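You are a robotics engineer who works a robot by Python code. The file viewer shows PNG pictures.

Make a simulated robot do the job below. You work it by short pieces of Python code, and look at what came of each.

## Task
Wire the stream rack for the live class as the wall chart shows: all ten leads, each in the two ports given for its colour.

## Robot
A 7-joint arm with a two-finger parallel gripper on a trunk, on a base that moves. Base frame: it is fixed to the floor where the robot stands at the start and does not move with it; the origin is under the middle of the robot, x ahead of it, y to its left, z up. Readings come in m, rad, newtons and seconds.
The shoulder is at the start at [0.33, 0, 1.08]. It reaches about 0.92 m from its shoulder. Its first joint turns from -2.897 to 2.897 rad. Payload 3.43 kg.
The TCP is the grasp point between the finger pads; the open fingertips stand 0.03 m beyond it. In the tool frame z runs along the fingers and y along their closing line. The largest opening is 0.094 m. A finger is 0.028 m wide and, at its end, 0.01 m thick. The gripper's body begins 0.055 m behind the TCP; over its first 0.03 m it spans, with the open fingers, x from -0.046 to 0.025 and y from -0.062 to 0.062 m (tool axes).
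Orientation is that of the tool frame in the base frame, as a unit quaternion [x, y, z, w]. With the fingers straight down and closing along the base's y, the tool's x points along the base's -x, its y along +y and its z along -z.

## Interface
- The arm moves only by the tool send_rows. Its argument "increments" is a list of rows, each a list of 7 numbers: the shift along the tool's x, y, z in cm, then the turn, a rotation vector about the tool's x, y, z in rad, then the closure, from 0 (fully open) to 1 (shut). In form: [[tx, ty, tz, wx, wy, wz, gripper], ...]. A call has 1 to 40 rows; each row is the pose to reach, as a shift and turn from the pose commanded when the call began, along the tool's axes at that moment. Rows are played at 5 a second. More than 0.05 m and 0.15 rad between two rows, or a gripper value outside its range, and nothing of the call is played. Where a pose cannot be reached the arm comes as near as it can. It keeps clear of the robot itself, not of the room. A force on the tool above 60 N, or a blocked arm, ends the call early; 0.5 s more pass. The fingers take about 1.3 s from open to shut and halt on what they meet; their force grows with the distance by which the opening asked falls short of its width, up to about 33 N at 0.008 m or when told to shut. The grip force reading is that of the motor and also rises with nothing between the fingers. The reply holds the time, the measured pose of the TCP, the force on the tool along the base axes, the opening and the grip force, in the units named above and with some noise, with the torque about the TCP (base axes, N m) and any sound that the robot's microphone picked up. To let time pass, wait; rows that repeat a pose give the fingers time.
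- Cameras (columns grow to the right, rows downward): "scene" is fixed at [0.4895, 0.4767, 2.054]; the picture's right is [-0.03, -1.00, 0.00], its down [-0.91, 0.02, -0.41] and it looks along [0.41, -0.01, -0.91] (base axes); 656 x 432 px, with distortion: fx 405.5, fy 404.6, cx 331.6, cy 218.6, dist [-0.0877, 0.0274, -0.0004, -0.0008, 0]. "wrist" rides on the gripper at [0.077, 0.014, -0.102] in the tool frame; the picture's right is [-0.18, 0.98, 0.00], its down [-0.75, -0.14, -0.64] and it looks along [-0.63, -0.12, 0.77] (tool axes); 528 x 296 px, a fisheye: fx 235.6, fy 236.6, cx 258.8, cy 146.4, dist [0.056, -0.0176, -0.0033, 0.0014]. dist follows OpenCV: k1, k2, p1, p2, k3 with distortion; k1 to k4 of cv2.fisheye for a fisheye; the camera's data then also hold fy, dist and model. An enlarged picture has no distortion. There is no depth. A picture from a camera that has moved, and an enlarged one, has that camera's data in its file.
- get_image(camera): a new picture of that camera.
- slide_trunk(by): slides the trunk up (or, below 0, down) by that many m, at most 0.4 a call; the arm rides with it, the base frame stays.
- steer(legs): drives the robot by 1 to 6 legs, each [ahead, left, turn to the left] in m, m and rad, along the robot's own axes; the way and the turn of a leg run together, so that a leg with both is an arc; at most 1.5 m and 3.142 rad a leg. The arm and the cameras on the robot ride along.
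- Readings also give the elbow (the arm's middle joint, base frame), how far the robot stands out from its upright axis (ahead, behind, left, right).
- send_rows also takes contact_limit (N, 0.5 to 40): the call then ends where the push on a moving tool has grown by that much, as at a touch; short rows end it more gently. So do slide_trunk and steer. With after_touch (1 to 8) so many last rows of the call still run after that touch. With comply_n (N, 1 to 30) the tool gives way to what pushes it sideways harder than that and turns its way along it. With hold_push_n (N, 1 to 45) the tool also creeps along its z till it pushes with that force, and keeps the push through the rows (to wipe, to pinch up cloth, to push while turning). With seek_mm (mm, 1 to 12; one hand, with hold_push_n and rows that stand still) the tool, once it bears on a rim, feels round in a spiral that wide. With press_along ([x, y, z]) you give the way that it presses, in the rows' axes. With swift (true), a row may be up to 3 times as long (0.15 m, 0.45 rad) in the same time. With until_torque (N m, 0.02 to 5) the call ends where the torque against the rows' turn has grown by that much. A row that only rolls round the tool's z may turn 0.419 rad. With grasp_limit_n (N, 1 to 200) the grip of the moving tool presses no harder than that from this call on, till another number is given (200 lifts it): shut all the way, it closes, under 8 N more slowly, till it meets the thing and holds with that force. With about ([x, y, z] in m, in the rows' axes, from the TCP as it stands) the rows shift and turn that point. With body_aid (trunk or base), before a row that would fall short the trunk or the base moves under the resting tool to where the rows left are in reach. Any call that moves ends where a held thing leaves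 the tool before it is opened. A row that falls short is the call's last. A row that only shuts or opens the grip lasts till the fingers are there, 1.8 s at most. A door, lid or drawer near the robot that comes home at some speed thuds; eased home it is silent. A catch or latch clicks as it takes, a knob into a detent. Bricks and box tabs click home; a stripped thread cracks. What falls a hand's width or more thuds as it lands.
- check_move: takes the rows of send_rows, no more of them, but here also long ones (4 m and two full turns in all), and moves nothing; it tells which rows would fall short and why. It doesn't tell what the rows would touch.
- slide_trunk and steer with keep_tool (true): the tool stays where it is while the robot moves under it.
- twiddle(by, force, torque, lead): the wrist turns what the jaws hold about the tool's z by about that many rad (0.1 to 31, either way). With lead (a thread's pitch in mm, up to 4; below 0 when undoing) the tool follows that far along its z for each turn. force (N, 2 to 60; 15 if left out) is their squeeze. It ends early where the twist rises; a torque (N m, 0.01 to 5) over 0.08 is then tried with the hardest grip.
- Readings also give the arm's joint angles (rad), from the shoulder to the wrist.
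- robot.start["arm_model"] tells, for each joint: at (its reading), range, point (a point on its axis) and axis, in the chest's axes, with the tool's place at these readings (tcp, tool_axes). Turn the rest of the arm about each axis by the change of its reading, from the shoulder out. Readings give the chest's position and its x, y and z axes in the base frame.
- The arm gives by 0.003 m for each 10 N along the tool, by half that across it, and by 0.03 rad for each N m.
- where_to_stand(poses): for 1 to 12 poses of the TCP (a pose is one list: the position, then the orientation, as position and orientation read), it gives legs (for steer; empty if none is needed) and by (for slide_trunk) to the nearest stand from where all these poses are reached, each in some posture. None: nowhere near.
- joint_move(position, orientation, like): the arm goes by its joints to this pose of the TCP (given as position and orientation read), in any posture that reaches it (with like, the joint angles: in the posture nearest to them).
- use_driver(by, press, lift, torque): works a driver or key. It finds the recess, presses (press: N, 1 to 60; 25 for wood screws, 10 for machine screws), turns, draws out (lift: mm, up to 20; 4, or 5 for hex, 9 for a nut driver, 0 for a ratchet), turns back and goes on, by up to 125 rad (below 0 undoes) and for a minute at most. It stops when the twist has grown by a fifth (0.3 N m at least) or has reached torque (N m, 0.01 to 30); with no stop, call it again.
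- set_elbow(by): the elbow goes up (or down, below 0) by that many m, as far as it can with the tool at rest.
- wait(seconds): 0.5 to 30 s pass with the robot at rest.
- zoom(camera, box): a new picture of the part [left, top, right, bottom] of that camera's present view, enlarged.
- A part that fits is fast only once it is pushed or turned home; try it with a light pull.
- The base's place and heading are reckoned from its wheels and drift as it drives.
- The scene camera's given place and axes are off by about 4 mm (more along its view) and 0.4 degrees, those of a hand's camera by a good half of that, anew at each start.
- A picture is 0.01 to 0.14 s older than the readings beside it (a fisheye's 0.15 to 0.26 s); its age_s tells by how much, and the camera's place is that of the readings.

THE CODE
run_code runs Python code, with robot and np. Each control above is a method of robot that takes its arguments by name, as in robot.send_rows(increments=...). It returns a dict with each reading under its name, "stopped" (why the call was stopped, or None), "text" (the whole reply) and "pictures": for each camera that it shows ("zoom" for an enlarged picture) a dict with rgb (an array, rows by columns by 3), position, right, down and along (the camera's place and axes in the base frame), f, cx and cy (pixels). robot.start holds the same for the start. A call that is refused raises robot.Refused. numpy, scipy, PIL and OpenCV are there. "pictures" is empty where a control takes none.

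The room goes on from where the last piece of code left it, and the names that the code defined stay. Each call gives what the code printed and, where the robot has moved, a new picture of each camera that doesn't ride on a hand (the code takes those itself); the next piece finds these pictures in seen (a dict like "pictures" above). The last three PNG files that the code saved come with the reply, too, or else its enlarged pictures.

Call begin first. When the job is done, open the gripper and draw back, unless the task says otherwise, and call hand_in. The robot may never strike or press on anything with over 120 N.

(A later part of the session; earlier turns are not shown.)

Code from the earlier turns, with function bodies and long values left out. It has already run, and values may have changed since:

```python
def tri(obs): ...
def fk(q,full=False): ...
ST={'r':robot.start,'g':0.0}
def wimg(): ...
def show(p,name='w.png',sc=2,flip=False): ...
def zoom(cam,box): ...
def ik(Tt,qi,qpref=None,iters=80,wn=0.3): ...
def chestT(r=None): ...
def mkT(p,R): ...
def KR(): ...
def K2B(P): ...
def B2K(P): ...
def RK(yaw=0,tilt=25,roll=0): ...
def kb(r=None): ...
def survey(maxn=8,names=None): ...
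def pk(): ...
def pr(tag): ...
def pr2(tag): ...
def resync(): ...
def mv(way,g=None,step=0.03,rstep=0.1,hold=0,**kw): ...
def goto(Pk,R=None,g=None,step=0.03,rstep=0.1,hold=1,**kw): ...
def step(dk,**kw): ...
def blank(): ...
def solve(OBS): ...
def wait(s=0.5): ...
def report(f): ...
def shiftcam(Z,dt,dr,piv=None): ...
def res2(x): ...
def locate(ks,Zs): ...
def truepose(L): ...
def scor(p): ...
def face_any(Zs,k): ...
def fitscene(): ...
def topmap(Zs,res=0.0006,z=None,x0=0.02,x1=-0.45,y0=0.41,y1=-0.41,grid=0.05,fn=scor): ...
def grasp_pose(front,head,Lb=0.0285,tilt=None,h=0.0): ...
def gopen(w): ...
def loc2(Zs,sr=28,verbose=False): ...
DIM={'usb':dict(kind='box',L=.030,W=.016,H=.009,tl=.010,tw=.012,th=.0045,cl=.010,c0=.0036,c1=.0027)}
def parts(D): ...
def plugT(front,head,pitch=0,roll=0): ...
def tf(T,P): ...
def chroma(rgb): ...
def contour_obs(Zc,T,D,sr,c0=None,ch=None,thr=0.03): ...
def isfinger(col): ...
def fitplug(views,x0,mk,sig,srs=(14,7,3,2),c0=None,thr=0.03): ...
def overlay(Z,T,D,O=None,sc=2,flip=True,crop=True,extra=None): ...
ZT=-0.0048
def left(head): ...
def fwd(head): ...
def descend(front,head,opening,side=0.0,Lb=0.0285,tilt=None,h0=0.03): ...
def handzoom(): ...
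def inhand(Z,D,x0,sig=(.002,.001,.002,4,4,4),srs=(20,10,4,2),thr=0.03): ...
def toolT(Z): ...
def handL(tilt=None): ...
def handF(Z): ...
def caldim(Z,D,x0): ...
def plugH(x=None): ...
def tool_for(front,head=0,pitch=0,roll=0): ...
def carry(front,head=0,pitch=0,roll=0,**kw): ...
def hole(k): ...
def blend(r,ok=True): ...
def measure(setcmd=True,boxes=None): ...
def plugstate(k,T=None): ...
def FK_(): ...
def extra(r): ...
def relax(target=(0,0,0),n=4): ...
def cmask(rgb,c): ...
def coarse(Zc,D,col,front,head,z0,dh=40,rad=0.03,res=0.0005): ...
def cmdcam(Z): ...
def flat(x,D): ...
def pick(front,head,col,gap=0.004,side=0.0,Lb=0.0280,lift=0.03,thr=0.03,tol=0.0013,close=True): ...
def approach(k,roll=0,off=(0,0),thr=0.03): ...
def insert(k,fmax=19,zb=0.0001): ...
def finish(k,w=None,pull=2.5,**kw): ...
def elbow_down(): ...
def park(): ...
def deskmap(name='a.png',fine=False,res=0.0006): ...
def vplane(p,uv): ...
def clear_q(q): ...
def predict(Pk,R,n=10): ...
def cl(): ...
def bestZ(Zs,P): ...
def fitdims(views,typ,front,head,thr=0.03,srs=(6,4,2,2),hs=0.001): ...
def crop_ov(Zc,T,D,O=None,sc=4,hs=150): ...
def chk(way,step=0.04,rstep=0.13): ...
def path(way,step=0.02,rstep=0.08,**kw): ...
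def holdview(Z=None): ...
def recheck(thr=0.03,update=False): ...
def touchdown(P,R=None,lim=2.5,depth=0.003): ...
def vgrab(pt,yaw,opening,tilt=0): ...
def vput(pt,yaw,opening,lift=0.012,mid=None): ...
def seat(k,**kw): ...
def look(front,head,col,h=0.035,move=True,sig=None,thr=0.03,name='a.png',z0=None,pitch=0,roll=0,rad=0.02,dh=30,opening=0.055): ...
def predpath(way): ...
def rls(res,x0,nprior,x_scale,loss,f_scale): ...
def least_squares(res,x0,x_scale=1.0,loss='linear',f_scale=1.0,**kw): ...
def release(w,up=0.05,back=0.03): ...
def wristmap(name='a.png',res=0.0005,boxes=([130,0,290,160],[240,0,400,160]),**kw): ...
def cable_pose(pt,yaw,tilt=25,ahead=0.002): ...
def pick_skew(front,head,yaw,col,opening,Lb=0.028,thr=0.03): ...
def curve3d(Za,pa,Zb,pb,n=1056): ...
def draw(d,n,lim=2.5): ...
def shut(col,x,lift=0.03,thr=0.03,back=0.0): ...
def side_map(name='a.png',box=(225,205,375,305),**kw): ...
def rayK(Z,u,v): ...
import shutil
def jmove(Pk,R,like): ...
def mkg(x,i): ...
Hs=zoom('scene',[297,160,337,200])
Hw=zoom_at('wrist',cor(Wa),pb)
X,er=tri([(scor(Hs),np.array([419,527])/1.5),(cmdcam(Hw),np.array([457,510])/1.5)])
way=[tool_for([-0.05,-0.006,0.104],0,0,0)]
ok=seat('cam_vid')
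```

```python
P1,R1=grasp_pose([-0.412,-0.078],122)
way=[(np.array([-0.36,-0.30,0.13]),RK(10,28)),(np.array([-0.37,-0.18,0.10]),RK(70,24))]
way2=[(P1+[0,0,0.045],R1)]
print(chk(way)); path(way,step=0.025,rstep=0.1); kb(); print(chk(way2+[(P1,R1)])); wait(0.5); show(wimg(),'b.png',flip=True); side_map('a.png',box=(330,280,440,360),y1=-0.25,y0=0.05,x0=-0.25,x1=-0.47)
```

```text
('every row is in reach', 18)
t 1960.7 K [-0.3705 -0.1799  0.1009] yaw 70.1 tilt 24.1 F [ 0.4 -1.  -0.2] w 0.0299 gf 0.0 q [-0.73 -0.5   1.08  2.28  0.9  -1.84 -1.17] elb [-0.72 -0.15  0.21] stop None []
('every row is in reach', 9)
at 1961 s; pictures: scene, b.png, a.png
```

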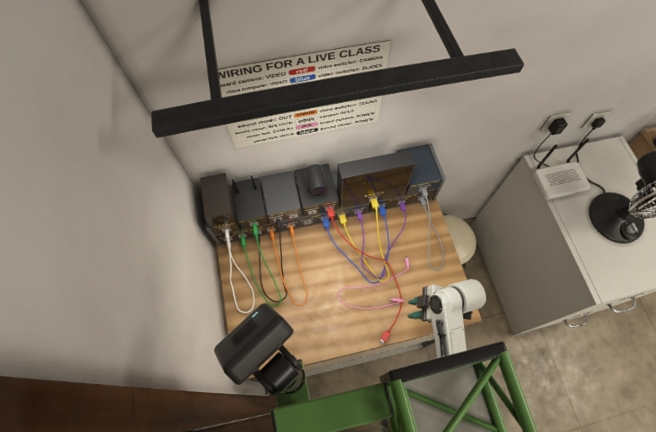

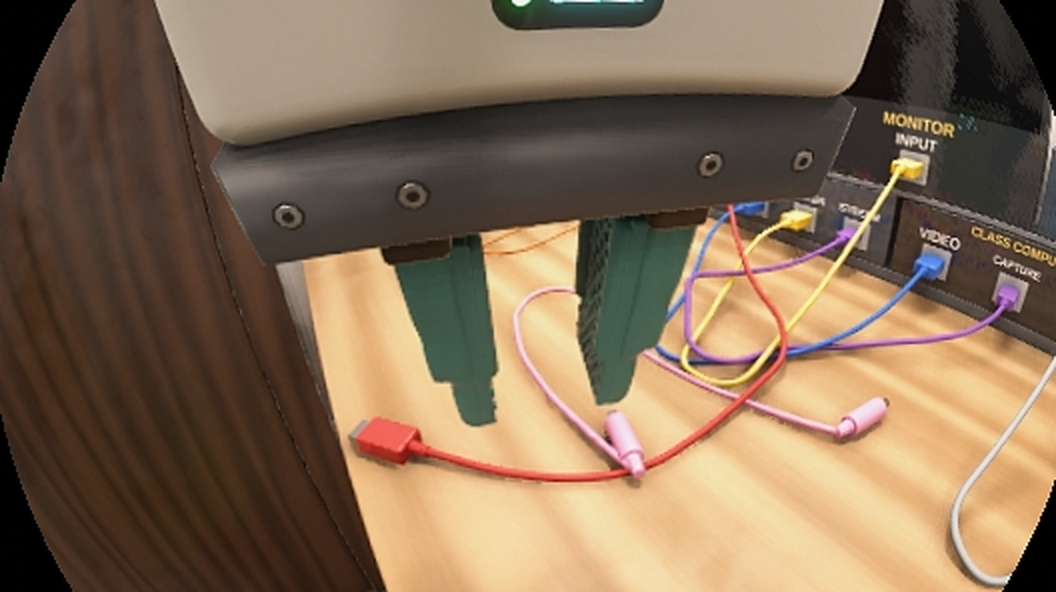

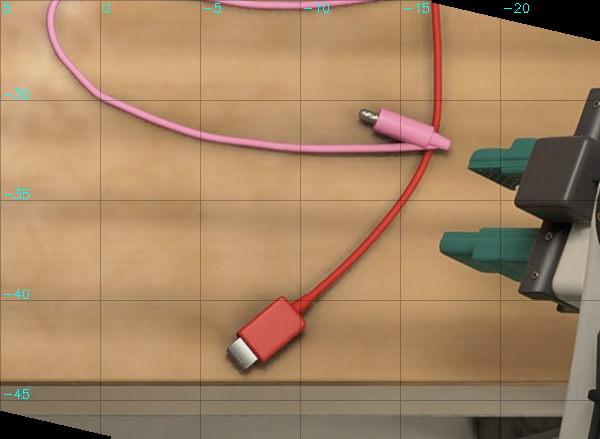

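```python
P1,R1=grasp_pose([-0.426,-0.074],132); way=[(P1+[0,0,0.045],R1)]; print(chk(way+[(P1,R1)]))
path(way,step=0.015,rstep=0.08); kb(); cl()
xl=look([-0.426,-0.074],132,'red',opening=0.035,rad=0.01,dh=15,h=0.04); fr,hd=flat(xl,DIM['hdmi']); print(fr,hd); kb()
```

```text
('every row is in reach', 11)
t 1964.2 K [-0.4081 -0.0931  0.0736] yaw 132.1 tilt 22.0 F [ 1.   1.  -0.1] w 0.0299 gf 0.0 q [-1.21 -0.81  0.9   2.31  1.   -1.75 -1.66] elb [-0.68 -0.27  0.27] stop None []
clear wrist/body/elbow/elbow-z [0.448 0.449 0.586 0.205]
look score 0.90 front [-0.422  -0.0722] z-flat -0.2 mm head/pitch/roll [129.4  -1.6  -1.4] (186, 0.38, 0.92)
[-0.4219 -0.0723] 129.39519300292633
t 1965.7 K [-0.4076 -0.0936  0.0678] yaw 132.1 tilt 22.0 F [-0.1 -0.1 -0.1] w 0.0346 gf 0.0 q [-1.21 -0.81  0.9   2.3   0.99 -1.74 -1.67] elb [-0.68 -0.26  0.27] stop None []
at 1966 s; pictures: scene, a.png
```

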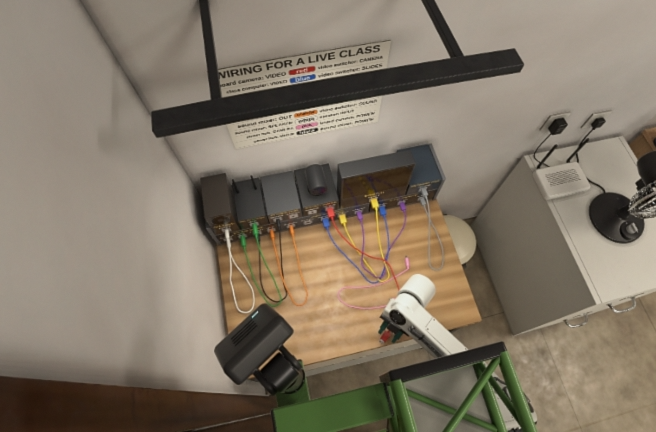

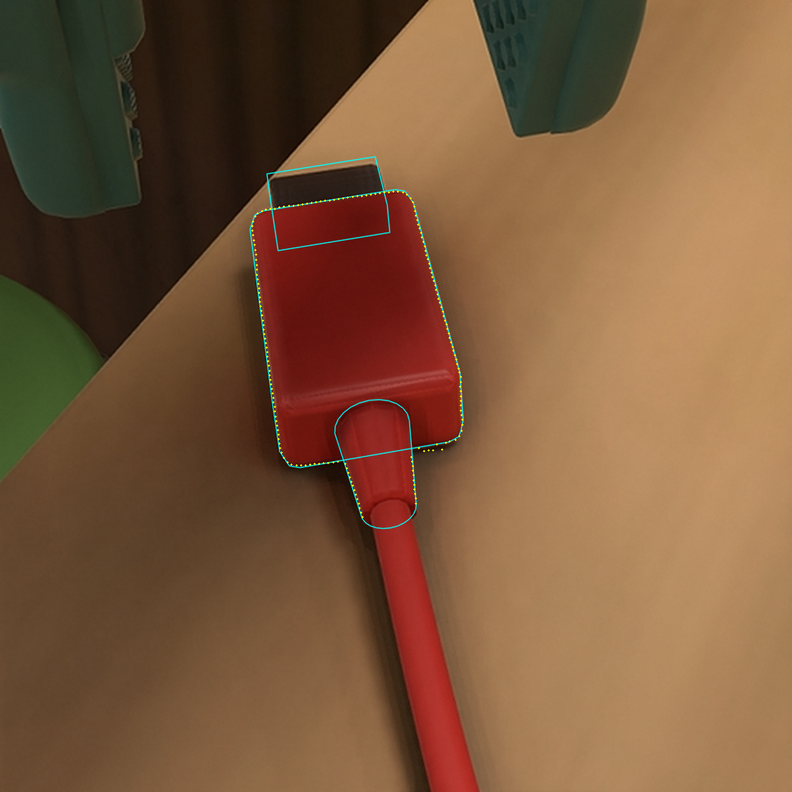

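```python
pick(fr,hd,'red',gap=0.004,Lb=0.029); shutil.copy('a.png','c.png')
if 0.017<ST['r']['gripper_width']<0.021:
    way=[tool_for([-0.41,-0.14,0.06],135,0,0),tool_for([-0.385,-0.15,0.10],125,0,0),tool_for([-0.36,-0.06,0.11],110,0,0)]
    print(chk(way))
    if path(way,step=0.01,rstep=0.07): wait(0.6); kb(); cl(); side_map('a.png',box=(270,215,470,350),y1=-0.35,y0=0.2,x0=-0.02,x1=-0.46); show(wimg(),'b.png',flip=True)
```

```text
t 1970.2 K [-0.405  -0.0937  0.0286] yaw 129.5 tilt 21.9 F [-0.6  0.   1. ] w 0.0278 gf 0.1 q [-1.2  -0.78  0.84  2.19  0.93 -1.66 -1.7 ] elb [-0.68 -0.26  0.26] stop None []
above touch height by [-0.0003 -0.0003  0.0003]
astride [29.3 -0.3  5.5] [ 0.  -0.4 -0.1] (204, 0.14, 0.86)
t 1972.1 K [-0.4048 -0.0938  0.0286] yaw 129.5 tilt 21.9 F [-0.1 -0.2  0.9] w 0.019 gf 33.5 q [-1.2  -0.78  0.84  2.19  0.93 -1.66 -1.7 ] elb [-0.68 -0.26  0.26] stop None []
t 1973.8 K [-0.4046 -0.0936  0.0589] yaw 129.6 tilt 22.0 F [-0.1  0.  -0.4] w 0.019 gf 33.1 q [-1.2  -0.79  0.88  2.27  0.97 -1.72 -1.66] elb [-0.68 -0.26  0.27] stop None []
held [29.4 -0.7  5.5] [-0.1 -0.5 -0.1] (128, 0.17, 0.91)
('every row is in reach', 7)
t 1980.3 K [-0.3516 -0.0865  0.1378] yaw 110.0 tilt 22.0 F [-0.1  0.1 -0.1] w 0.019 gf 32.8 q [-1.35 -0.84  1.14  2.38  1.16 -1.72 -1.2 ] elb [-0.64 -0.29  0.29] stop None []
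clear wrist/body/elbow/elbow-z [0.459 0.462 0.606 0.217]
at 1980 s; pictures: scene, c.png, a.png, b.png
```

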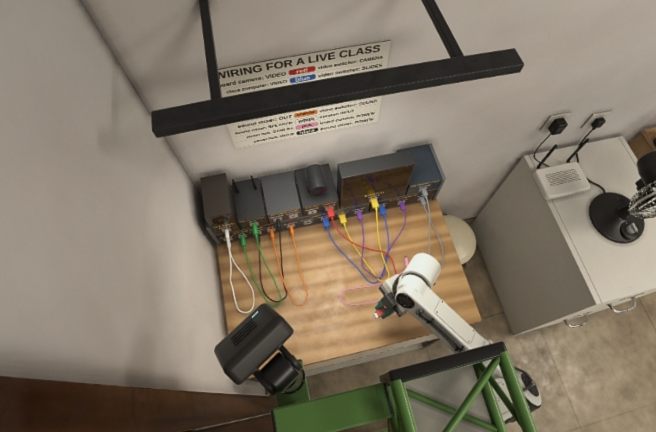

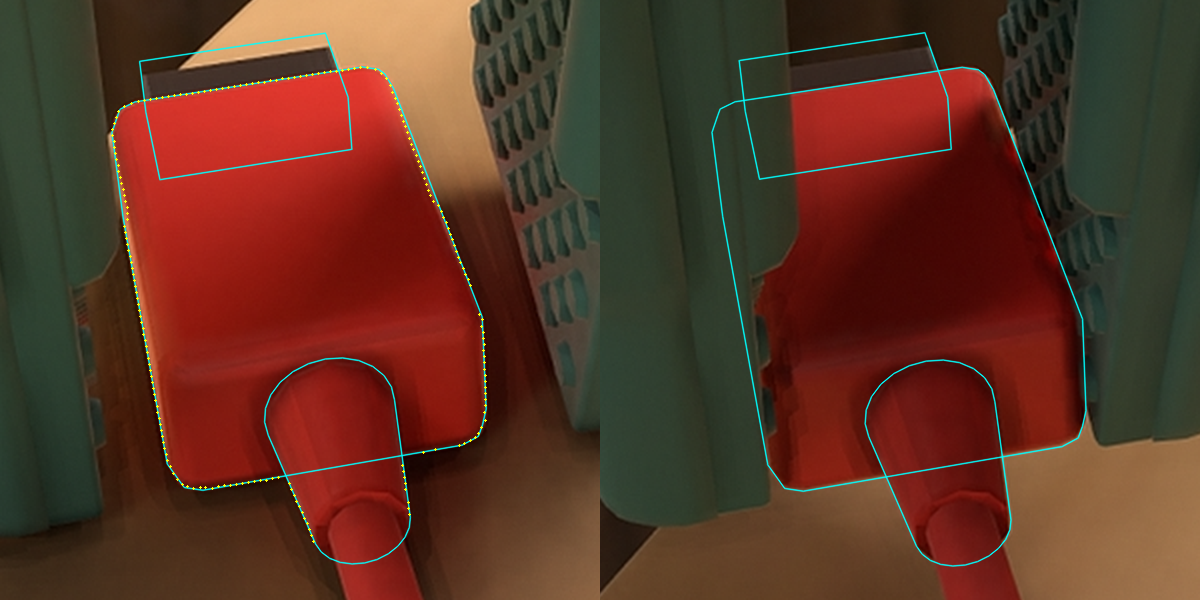

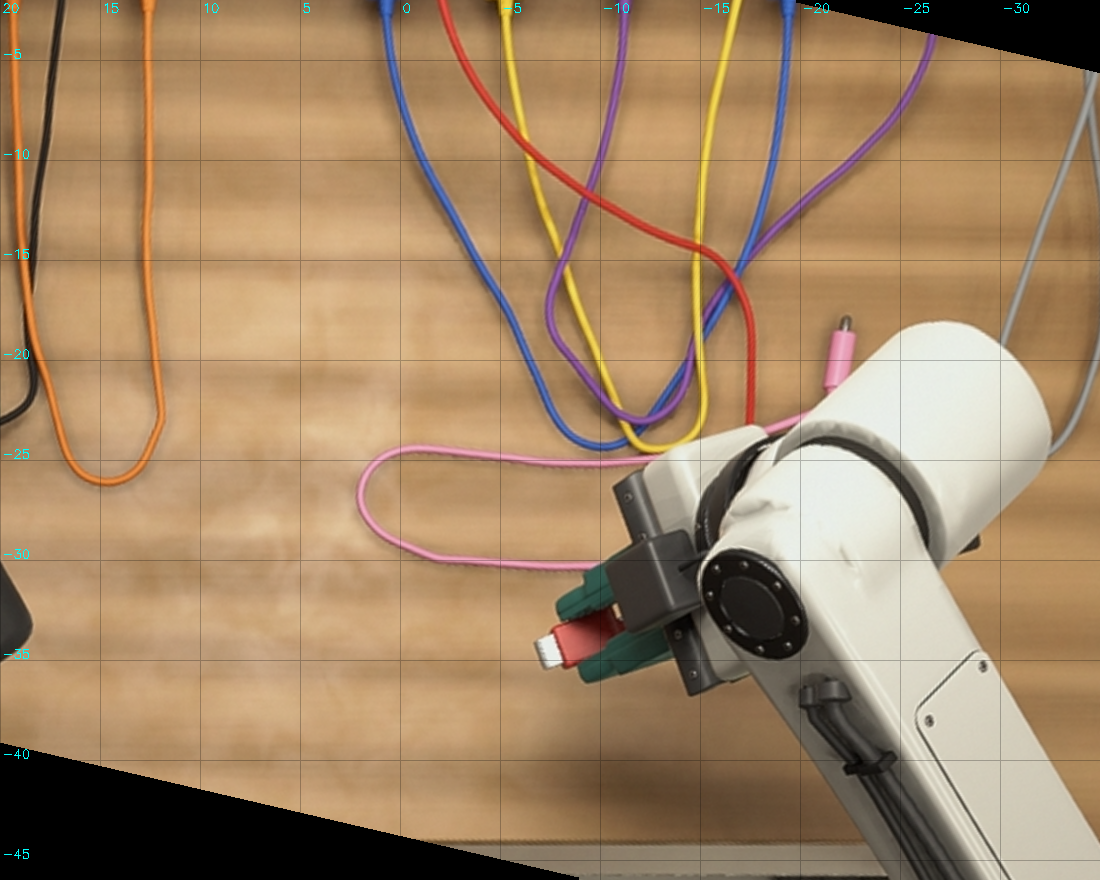

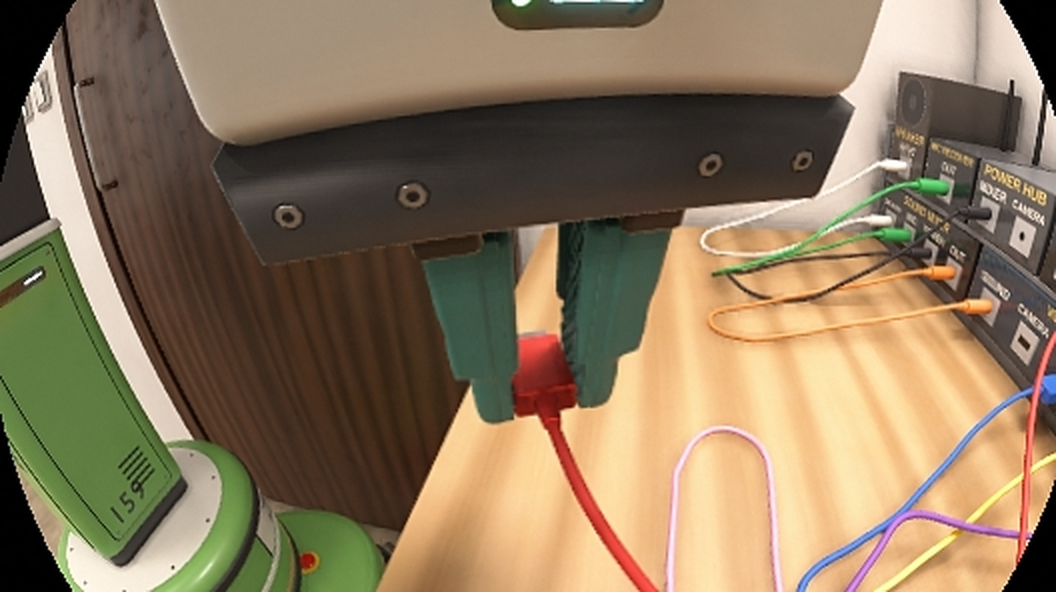

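```python
way=[tool_for([-0.29,0.04,0.14],85,0,0),tool_for([-0.18,0.085,0.14],50,0,0),tool_for([-0.10,0.075,0.08],15,0,0)]
print(chk(way)); predpath(way)
if path(way[:2],step=0.012,rstep=0.07): wait(0.6); kb(); cl(); side_map('a.png',box=(270,215,470,350),y1=-0.35,y0=0.2,x0=-0.02,x1=-0.46)
```

```text
('every row is in reach', 14)
   [-0.293  0.012  0.168] [-1.59 -0.61  1.24  2.42  0.92 -1.78 -0.61] 0.0 [0.37  0.379 0.541 0.165]
   [-0.198  0.064  0.168] [-2.01 -0.45  1.52  2.23  0.57 -1.75 -0.06] 0.0 [0.295 0.293 0.469 0.142]
   [-0.127  0.069  0.108] [-2.3  -0.41  1.69  1.89  0.26 -1.57  0.46] 0.0 [0.248 0.269 0.429 0.136]
t 1985.8 K [-0.1978  0.0642  0.1659] yaw 50.0 tilt 22.0 F [-0.5  0.1 -0.2] w 0.019 gf 32.8 q [-2.   -0.51  1.48  2.23  0.6  -1.71 -0.02] elb [-0.51 -0.16  0.22] stop None []
clear wrist/body/elbow/elbow-z [0.298 0.293 0.486 0.151]
at 1986 s; pictures: scene, a.png
```

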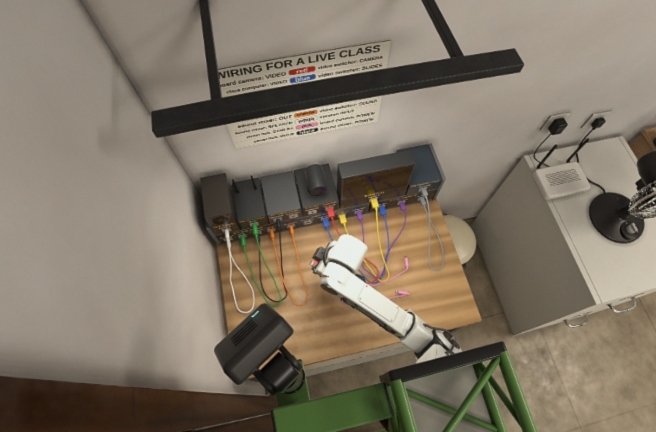

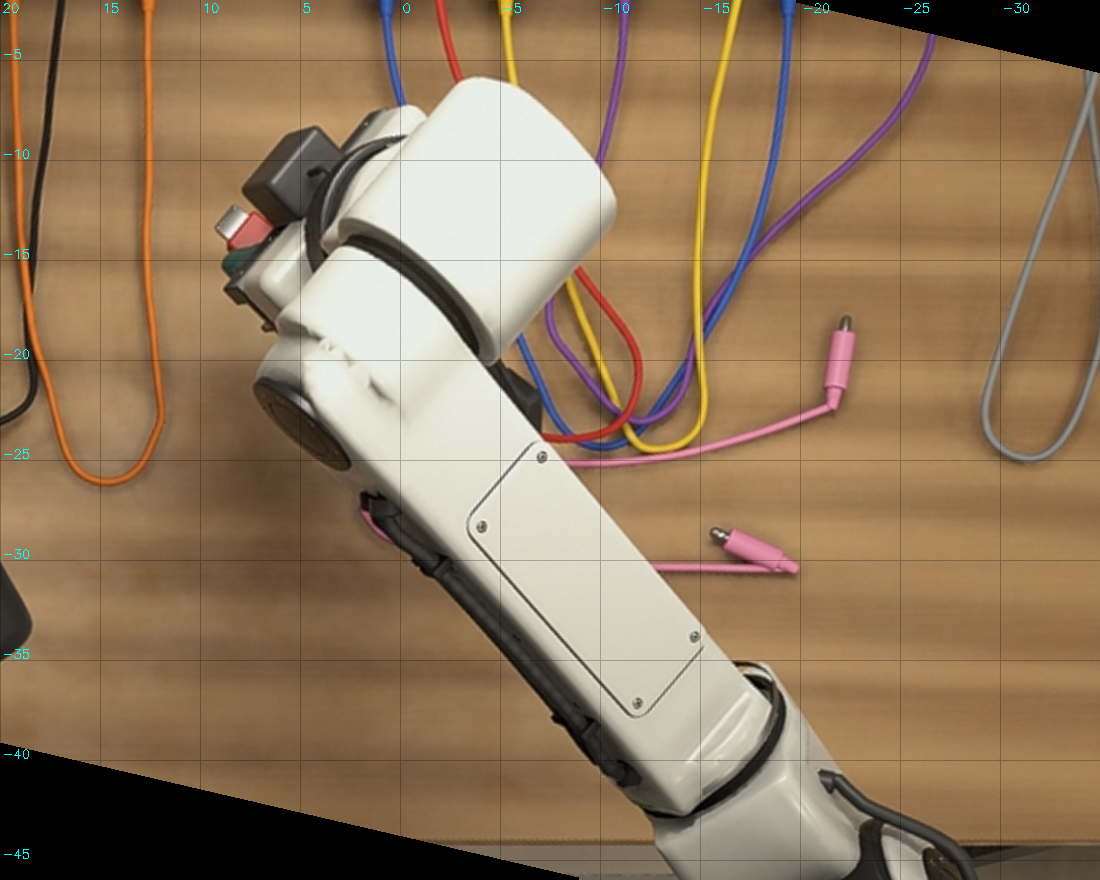

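```python
way=[tool_for([-0.10,0.075,0.08],15,0,0),tool_for([-0.05,0.068,0.033],0,0,0)]
predpath(way+[tool_for([0.004,0.068,0.029],0,0,0)]); print(chk(way+[tool_for([0.004,0.068,0.029],0,0,0)]))
if path(way,step=0.012,rstep=0.07): kb(); approach('sw_cam'); show(wimg(),'b.png',flip=True); kb()
```

```text
[-0.127  0.069  0.108] [-2.28 -0.44  1.65  1.9   0.28 -1.56  0.49] 0.0 [0.249 0.269 0.438 0.141]
   [-0.078  0.069  0.061] [-2.5  -0.5   1.77  1.61  0.23 -1.42  0.77] 0.0 [0.23  0.267 0.422 0.143]
   [-0.024  0.069  0.057] [-2.65 -0.64  1.84  1.4   0.35 -1.31  0.79] 0.0 [0.231 0.267 0.417 0.159]
('every row is in reach', 10)
t 1989.8 K [-0.0776  0.0676  0.0598] yaw -0.0 tilt 22.1 F [-0.8  0.1 -1.1] w 0.0191 gf 33.5 q [-2.49 -0.51  1.76  1.61  0.23 -1.42  0.77] elb [-0.45 -0.11  0.23] stop None []
  tip-hole mm [-13.55  -0.2   -0.14] gap 22.55 head/pitch/roll [0.1 0.2 0. ] fix (15, ['sw_cam', 'sw_scr', 'sw_sli', 'sw_snd']) 0.011 F [ 0.2 -0.3 -0.1]
  in hand [29.3 -0.6  5.5] [ 0.3 -0.5 -0.2] (129, 0.24, 0.91)
  tip-hole mm [-3.77  0.26 -0.25] gap 12.77 head/pitch/roll [-0.3 -0.4  0.1] fix (15, ['sw_cam', 'sw_scr', 'sw_sli', 'sw_snd']) 0.017 F [-0.2 -0.  -0.6]
  tip-hole mm [-1.01 -0.14 -0.2 ] gap 10.01 head/pitch/roll [ 0.1  0.1 -0. ] fix (14, ['sw_cam', 'sw_scr', 'sw_sli', 'sw_snd']) 0.022 F [-0.   0.   0.2]
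t 1993.4 K [-0.0373  0.0693  0.0558] yaw 0.1 tilt 22.1 F [-0.   0.   0.2] w 0.019 gf 33.0 q [-2.6  -0.61  1.8   1.46  0.32 -1.34  0.8 ] elb [-0.41 -0.1   0.25] stop None []
at 1993 s; pictures: scene, a.png, b.png
```

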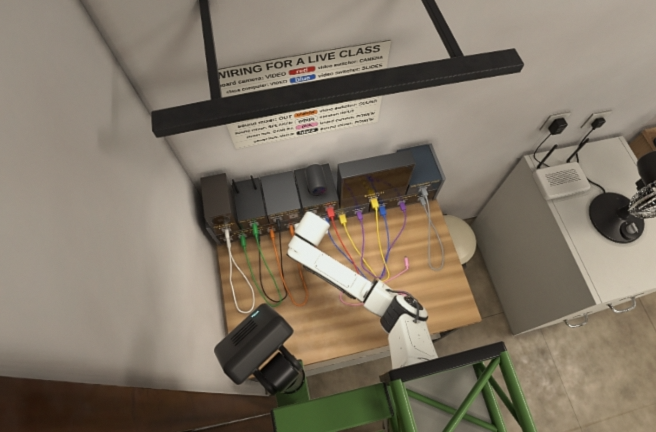

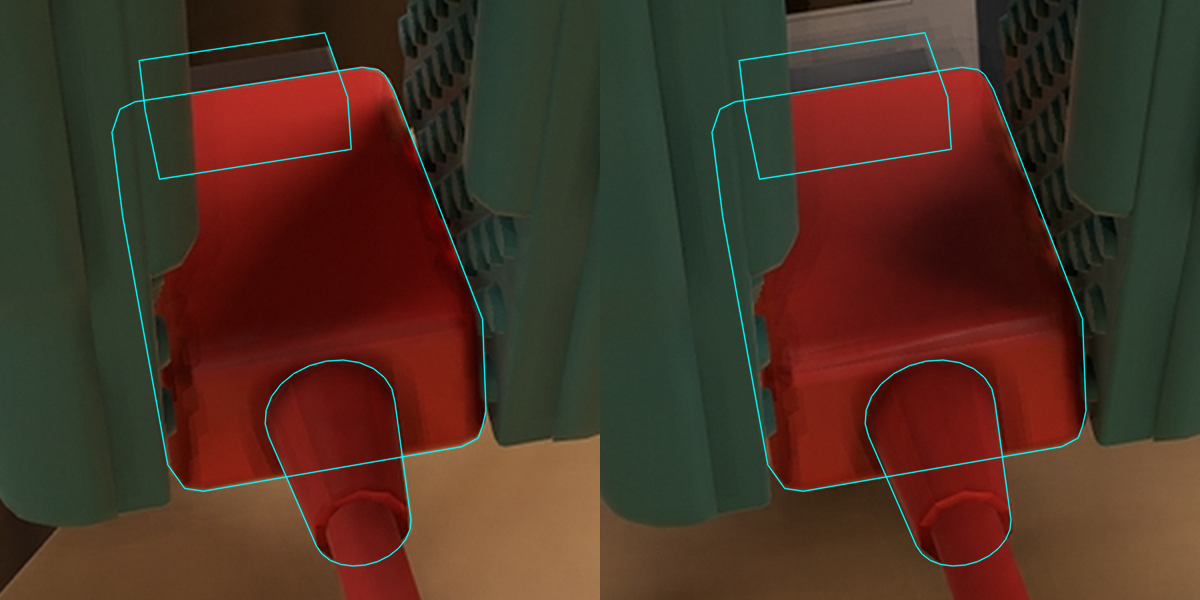

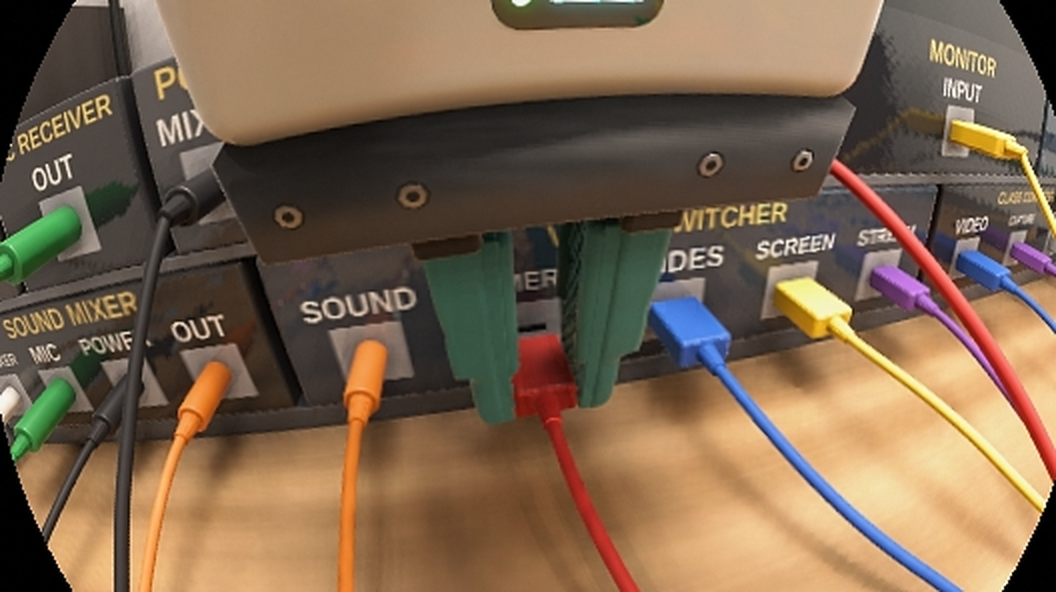

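```python
ok=seat('sw_cam'); print(ok); show(wimg(),'c.png',flip=True)
if ok: goto([-0.13,0.068,0.17],step=0.015); goto([-0.22,-0.15,0.19],RK(-15,28),step=0.03); park(); kb(); deskmap()
```

```text
tip-hole mm [ 3.2  -0.09  0.32] gap 5.80 head/pitch/roll [ 0.2 -0.2 -0. ] fix (13, ['sw_cam', 'sw_sli', 'sw_snd']) 0.025 F [-6.1 -1.1  1.6]
  log [[-0.5, -0.0, 0.2], [-1.4, 0.1, 1.6], [-3.2, 0.2, 1.6], [-5.9, -1.5, 2.2], [-8.1, -0.6, 2.5], [-10.5, -1.3, 2.9], [-9.2, 0.7, 2.0], ([-8.7, 1.0, 2.0], ['heard: snap']), [-11.2, -0.5, 2.7], [-15.7, -1.4, 3.9], [-18.1, -1.5, 4.2], [-21.4, -1.5, 4.5]]
  tip-hole mm [ 9.02 -0.12  0.2 ] gap -0.02 head/pitch/roll [-0.  -1.  -0.1] fix (12, ['sw_sli', 'sw_snd']) 0.024 F [-21.4  -1.5   5.1]
  in hand [29.3 -0.6  5.5] [ 0.2 -0.5  0. ] (122, 0.17, 0.93)
(['heard: snap'], np.float64(1.763455329384378e-05))
  relaxed [2.  0.  0.1] []
  relaxed [2.  0.  0.1] []
  tip-hole mm [ 8.99 -0.11  0.34] gap 0.01 head/pitch/roll [ 0.1  0.3 -0. ] fix (12, ['sw_sli', 'sw_snd']) 0.02 F [ 2.5 -0.2  0.6]
  relaxed [-0.  -0.  -0.7] []
t 2013.8 K [-0.0277  0.0683  0.056 ] yaw 0.1 tilt 22.0 F [0.2 0.1 0.4] w 0.0299 gf 0.1 q [-2.64 -0.63  1.83  1.42  0.34 -1.32  0.79] elb [-0.4  -0.1   0.25] stop None []
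t 2016.4 K [-0.0568  0.069   0.1064] yaw 0.1 tilt 22.0 F [-0.1 -0.2  0.1] w 0.0299 gf 0.1 q [-2.55 -0.6   1.81  1.65  0.32 -1.5   0.8 ] elb [-0.41 -0.11  0.24] stop None []
True
t 2023.0 K [-0.3604 -0.4725  0.1594] yaw -49.8 tilt 35.0 F [0.3 0.2 0.1] w 0.0299 gf 0.1 q [-1.2  -0.27  1.99  1.99  0.16 -1.48  0.17] elb [-0.63 -0.14  0.19] stop None []
at 2023 s; pictures: scene, b.png, c.png, a.png
```

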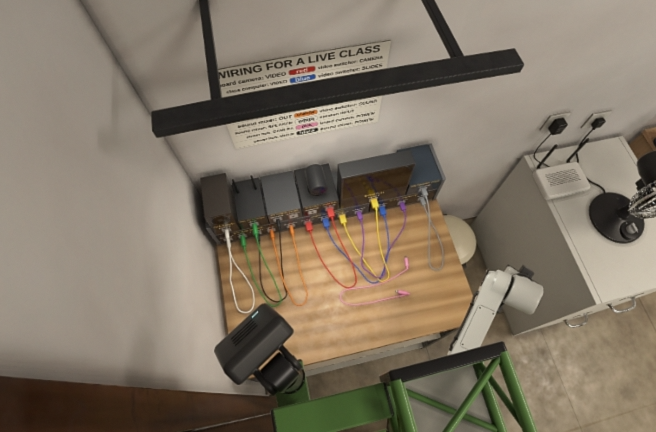

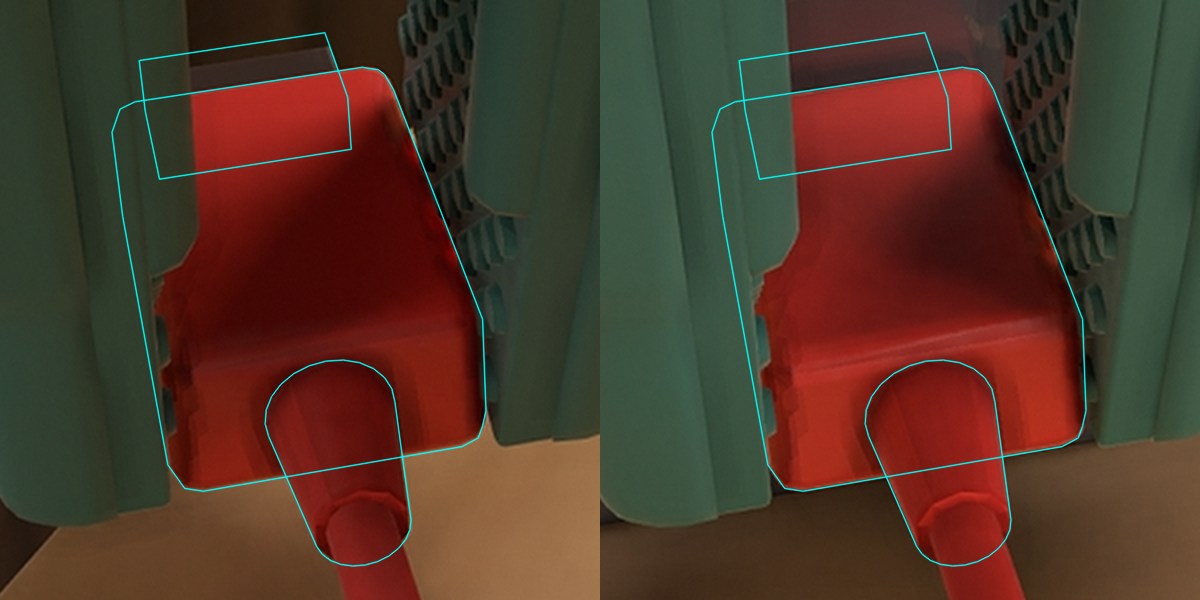

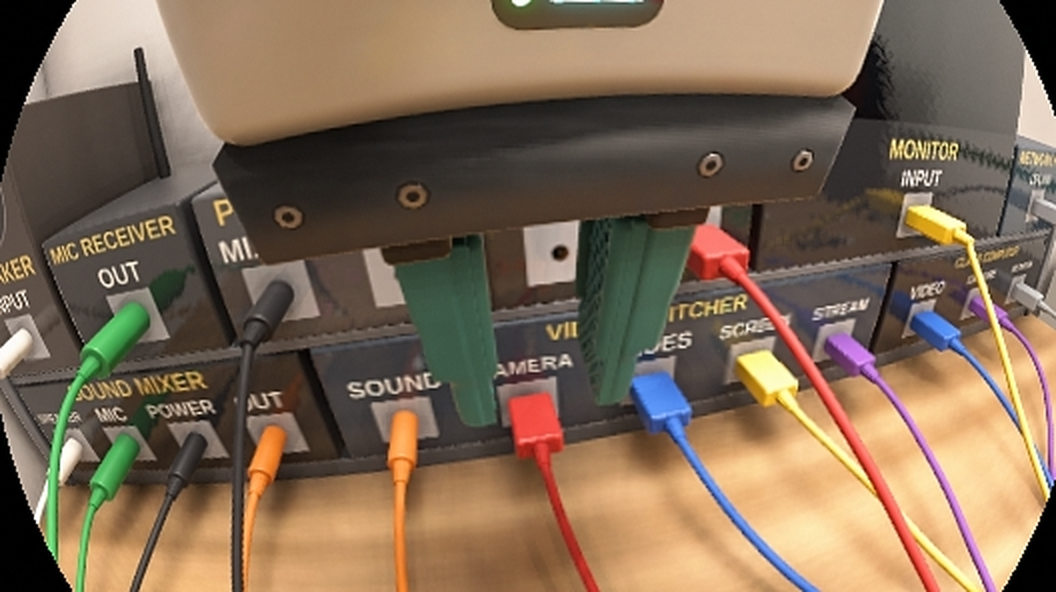

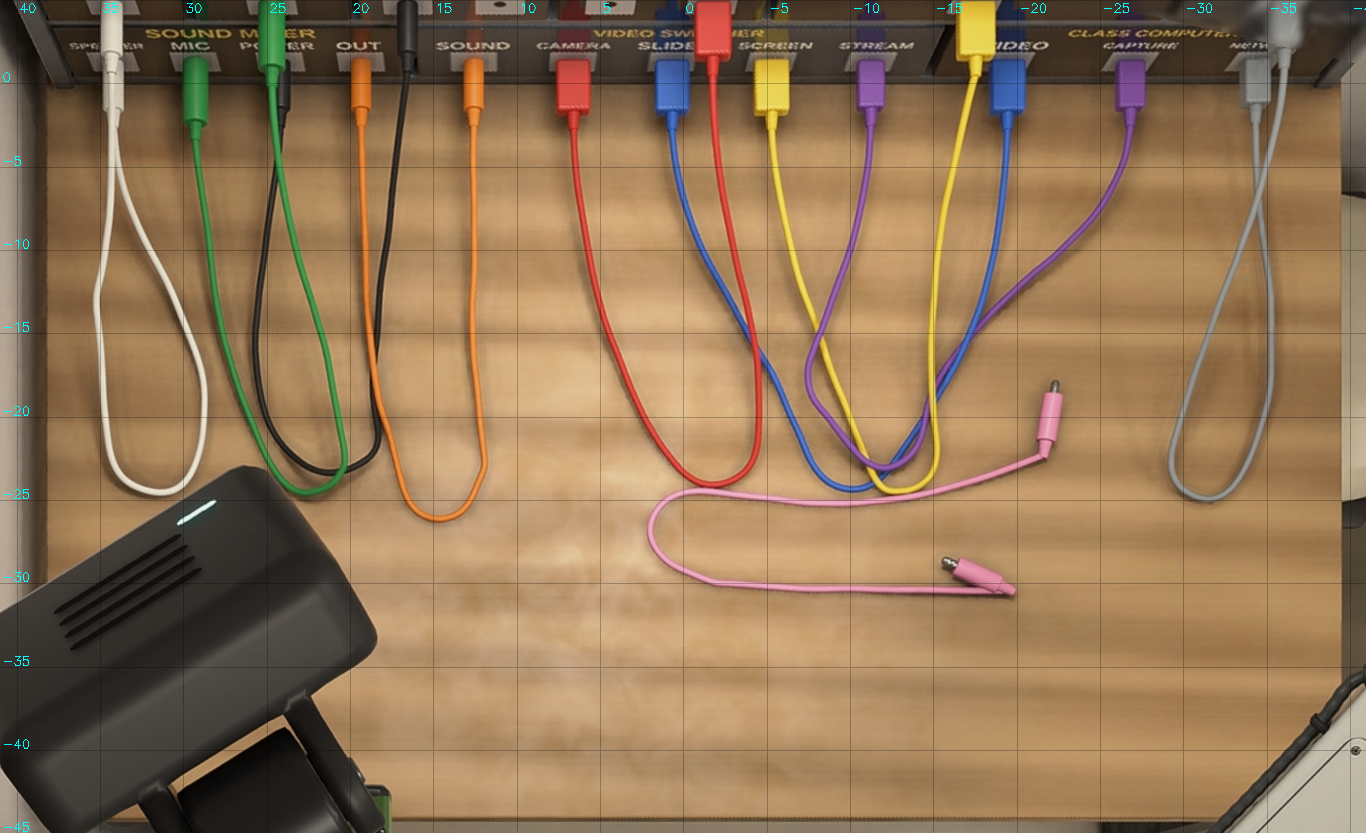

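```python
goto([-0.26,-0.15,0.16],RK(-10,28),step=0.04,rstep=0.12); Pt=np.array([-0.24,0.0,0.15]); Rt=RK(0,28); goto(Pt,Rt,step=0.03); kb()
qa=np.array(ST['r']['joint angles']); Ci=np.linalg.inv(chestT()); Pt=np.array([-0.20,0.03,0.17])
qb,e=ik(Ci@mkT(K2B(Pt),Rt),np.array([0.7,0.2,-1.1,2.15,0.0,-1.8,0.45]),iters=50); print(qb.round(2),e)
for t in np.linspace(0,1,9):
    qq=qa+(qb-qa)*t; Tq,pts_,_=fk(qq,True); print(B2K((chestT()@Tq)[:3,3]).round(3),'elbow',B2K(tf(chestT(),pts_[3])).round(2),clear_q(qq))
```

```text
t 2027.0 K [-0.2389 -0.0013  0.1508] yaw 0.1 tilt 28.0 F [ 0.5 -0.2 -0.1] w 0.0299 gf 0.1 q [-1.72  0.52  1.79  2.25 -0.4  -1.58 -0.36] elb [-0.61  0.16  0.22] stop None []
[ 0.78  0.   -1.14  2.22 -0.17 -1.75  0.29] 3.4857052486213435e-16
[-0.237 -0.002  0.15 ] elbow [-0.6   0.16  0.22] [0.293 0.337 0.159 0.15 ]
[-0.176 -0.013  0.216] elbow [-0.55  0.14  0.21] [0.302 0.346 0.18  0.145]
[-0.139 -0.029  0.267] elbow [-0.51  0.11  0.21] [0.311 0.358 0.215 0.14 ]
[-0.121 -0.04   0.296] elbow [-0.49  0.07  0.2 ] [0.318 0.366 0.255 0.133]
[-0.118 -0.045  0.297] elbow [-0.49  0.03  0.2 ] [0.318 0.368 0.293 0.126]
[-0.128 -0.043  0.276] elbow [-0.51 -0.    0.19] [0.312 0.364 0.322 0.119]
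[-0.147 -0.032  0.24 ] elbow [-0.53 -0.02  0.18] [0.302 0.353 0.339 0.112]
[-0.173 -0.008  0.2  ] elbow [-0.56 -0.02  0.18] [0.286 0.335 0.341 0.107]
[-0.2   0.03  0.17] elbow [-0.58 -0.01  0.17] [0.262 0.306 0.328 0.104]
at 2027 s; pictures: scene
```

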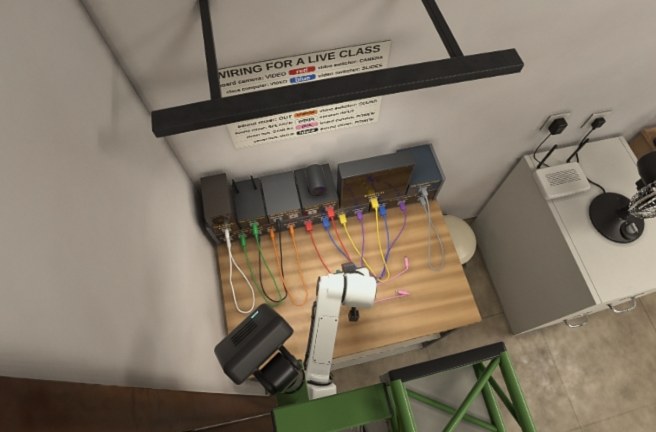

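```python
Pt=np.array([-0.21,0.02,0.17])
def jpred(qa,qb):
    pts=[]
    for t in np.linspace(0,1,9):
        qq=qa+(qb-qa)*t; pts.append(B2K((chestT()@fk(qq))[:3,3]))
    pts=np.array(pts); return pts.min(0).round(3),pts.max(0).round(3)
qm,e=ik(Ci@mkT(K2B(Pt),Rt),np.array([-1.4,0.0,1.05,2.22,-0.17,-1.75,0.29]),iters=50); qb,e2=ik(Ci@mkT(K2B(Pt),Rt),np.array([0.75,0.05,-1.1,2.22,-0.17,-1.75,0.29]),iters=50)
print(qm.round(2),qb.round(2),e,e2); l1=jpred(qa,qm); l2=jpred(qm,qb); print(l1,l2)
if min(l1[0][2],l2[0][2])>0.12 and max(l1[1][0],l2[1][0])<-0.16:
    jmove(Pt,Rt,qm); jmove(Pt+[0,0.002,0],Rt,qb)
    P,R=cable_pose([-0.270,0.020],0,30); goto(P+[0,0,0.035],R,g=gopen(0.013),hold=3,step=0.02); wait(0.7); kb()
    w=wristmap('a.png',res=0.0002,x0=-0.21,x1=-0.33,y0=0.07,y1=-0.06,grid=0.01,z=ZT+0.002)
```

```text
[-1.42 -0.09  1.03  2.26 -0.11 -1.76  0.36] [ 0.77 -0.04 -1.09  2.25 -0.18 -1.75  0.23] 1.6867289051014058e-16 2.366677840395616e-16
(array([-0.237, -0.002,  0.15 ]), array([-0.187,  0.02 ,  0.197])) (array([-0.225,  0.019,  0.155]), array([-0.21 ,  0.025,  0.17 ]))
t 2029.6 K [-0.2103  0.0204  0.1696] yaw -0.2 tilt 28.2 F [ 0.5  0.  -0. ] w 0.0299 gf 0.0 q [-1.3  -0.06  0.93  2.26 -0.12 -1.75  0.33] elb [-0.59 -0.03  0.17] stop None []
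t 2034.9 K [-0.2099  0.0222  0.1705] yaw 0.1 tilt 28.1 F [ 0.1 -0.1 -0.2] w 0.0299 gf 0.1 q [ 0.64 -0.03 -0.96  2.24 -0.17 -1.75  0.24] elb [-0.59 -0.    0.17] stop None []
t 2037.7 K [-0.2747  0.019   0.0623] yaw 0.3 tilt 29.7 F [0.2 0.2 0.3] w 0.0129 gf 0.0 q [ 0.69 -0.44 -0.78  2.14 -0.29 -1.29 -0.04] elb [-0.7   0.09  0.2 ] stop None []
at 2038 s; pictures: scene, a.png
```

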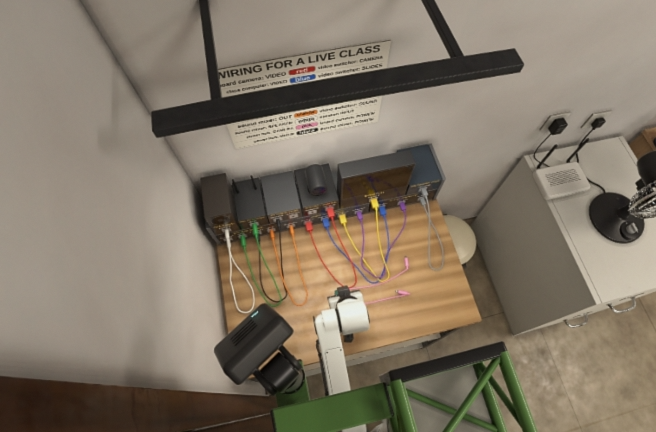

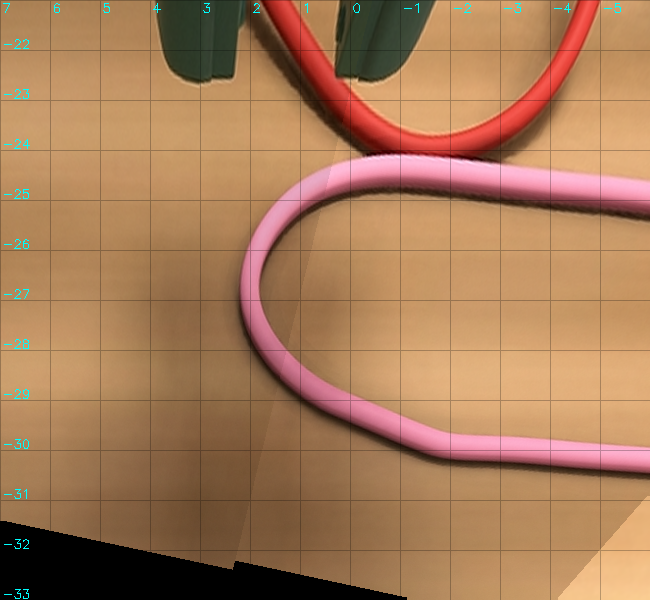

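```python
P,R=cable_pose([-0.2700,0.0200],0,30)
goto(P+[0,0,0.02],R); touchdown(P,R); kb(); dz=(pk()-P); print(dz.round(4))
if dz[2]<0.0015:
    step([0,0,0],g=1.0,hold=3); wait(0.7); kb()
    if ST['r']['gripper_width']>0.001:
        way=[(np.array([-0.31,0.04,0.05]),RK(0,30)),(np.array([-0.31,0.14,0.09]),RK(15,30)),(np.array([-0.25,0.13,0.20]),RK(45,38)),(np.array([-0.19,0.09,0.29]),RK(75,45)),(np.array([-0.15,0.062,0.345]),RK(90,46))]
        predpath(way); print(chk(way))
```

```text
t 2041.7 K [-0.2758  0.0198  0.029 ] yaw -0.4 tilt 30.3 F [0.2 0.  1.3] w 0.0129 gf 0.0 q [ 0.7  -0.46 -0.75  2.05 -0.29 -1.17 -0.05] elb [-0.71  0.09  0.2 ] stop None []
[-0.001  -0.0002  0.0008]
t 2044.0 K [-0.2758  0.0198  0.029 ] yaw 0.3 tilt 30.2 F [-0.8  0.5  0.9] w 0.0023 gf 32.9 q [ 0.7  -0.46 -0.74  2.05 -0.28 -1.17 -0.06] elb [-0.71  0.09  0.2 ] stop None []
   [-0.31  0.04  0.05] [ 0.66 -0.57 -0.75  2.16 -0.35 -1.19 -0.06] 0.0 [0.258 0.296 0.21  0.133]
   [-0.31  0.14  0.09] [ 0.59 -0.52 -0.97  2.18 -0.41 -1.32 -0.07] 0.0 [0.18  0.2   0.211 0.144]
   [-0.25  0.13  0.2 ] [ 0.62 -0.13 -0.99  2.41  0.17 -1.73 -0.37] 0.0 [0.189 0.203 0.228 0.106]
   [-0.19  0.09  0.29] [ 0.71  0.37 -0.83  2.32  1.05 -1.87 -0.47] 0.0 [0.266 0.244 0.311 0.105]
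   [-0.15   0.062  0.345] [ 0.66  0.65 -0.71  2.09  1.43 -1.9  -0.58] 0.0 [0.367 0.32  0.429 0.145]
('every row is in reach', 18)
at 2044 s; pictures: scene
```

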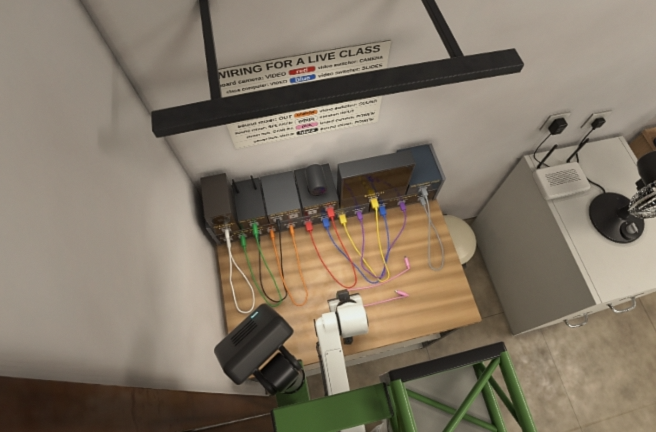

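```python
path(way[:2],step=0.008,rstep=0.06); wait(0.5); side_map('b.png',box=(270,215,470,350),y1=-0.35,y0=0.2,x0=-0.1,x1=-0.42)
path(way[2:],step=0.008,rstep=0.06); wait(2.0); kb(); Z2=zoom('scene',[260,195,400,315]); show(Z2,'a.png',sc=1.6); Z2=scor(Z2)
```

```text
t 2062.5 K [-0.1494  0.0626  0.3447] yaw 90.1 tilt 45.9 F [-0.  -0.  -0.5] w 0.0018 gf 33.3 q [ 0.82  0.76 -0.94  2.1   1.51 -1.74 -0.57] elb [-0.41 -0.2   0.29] stop None []
at 2063 s; pictures: scene, b.png, a.png
```

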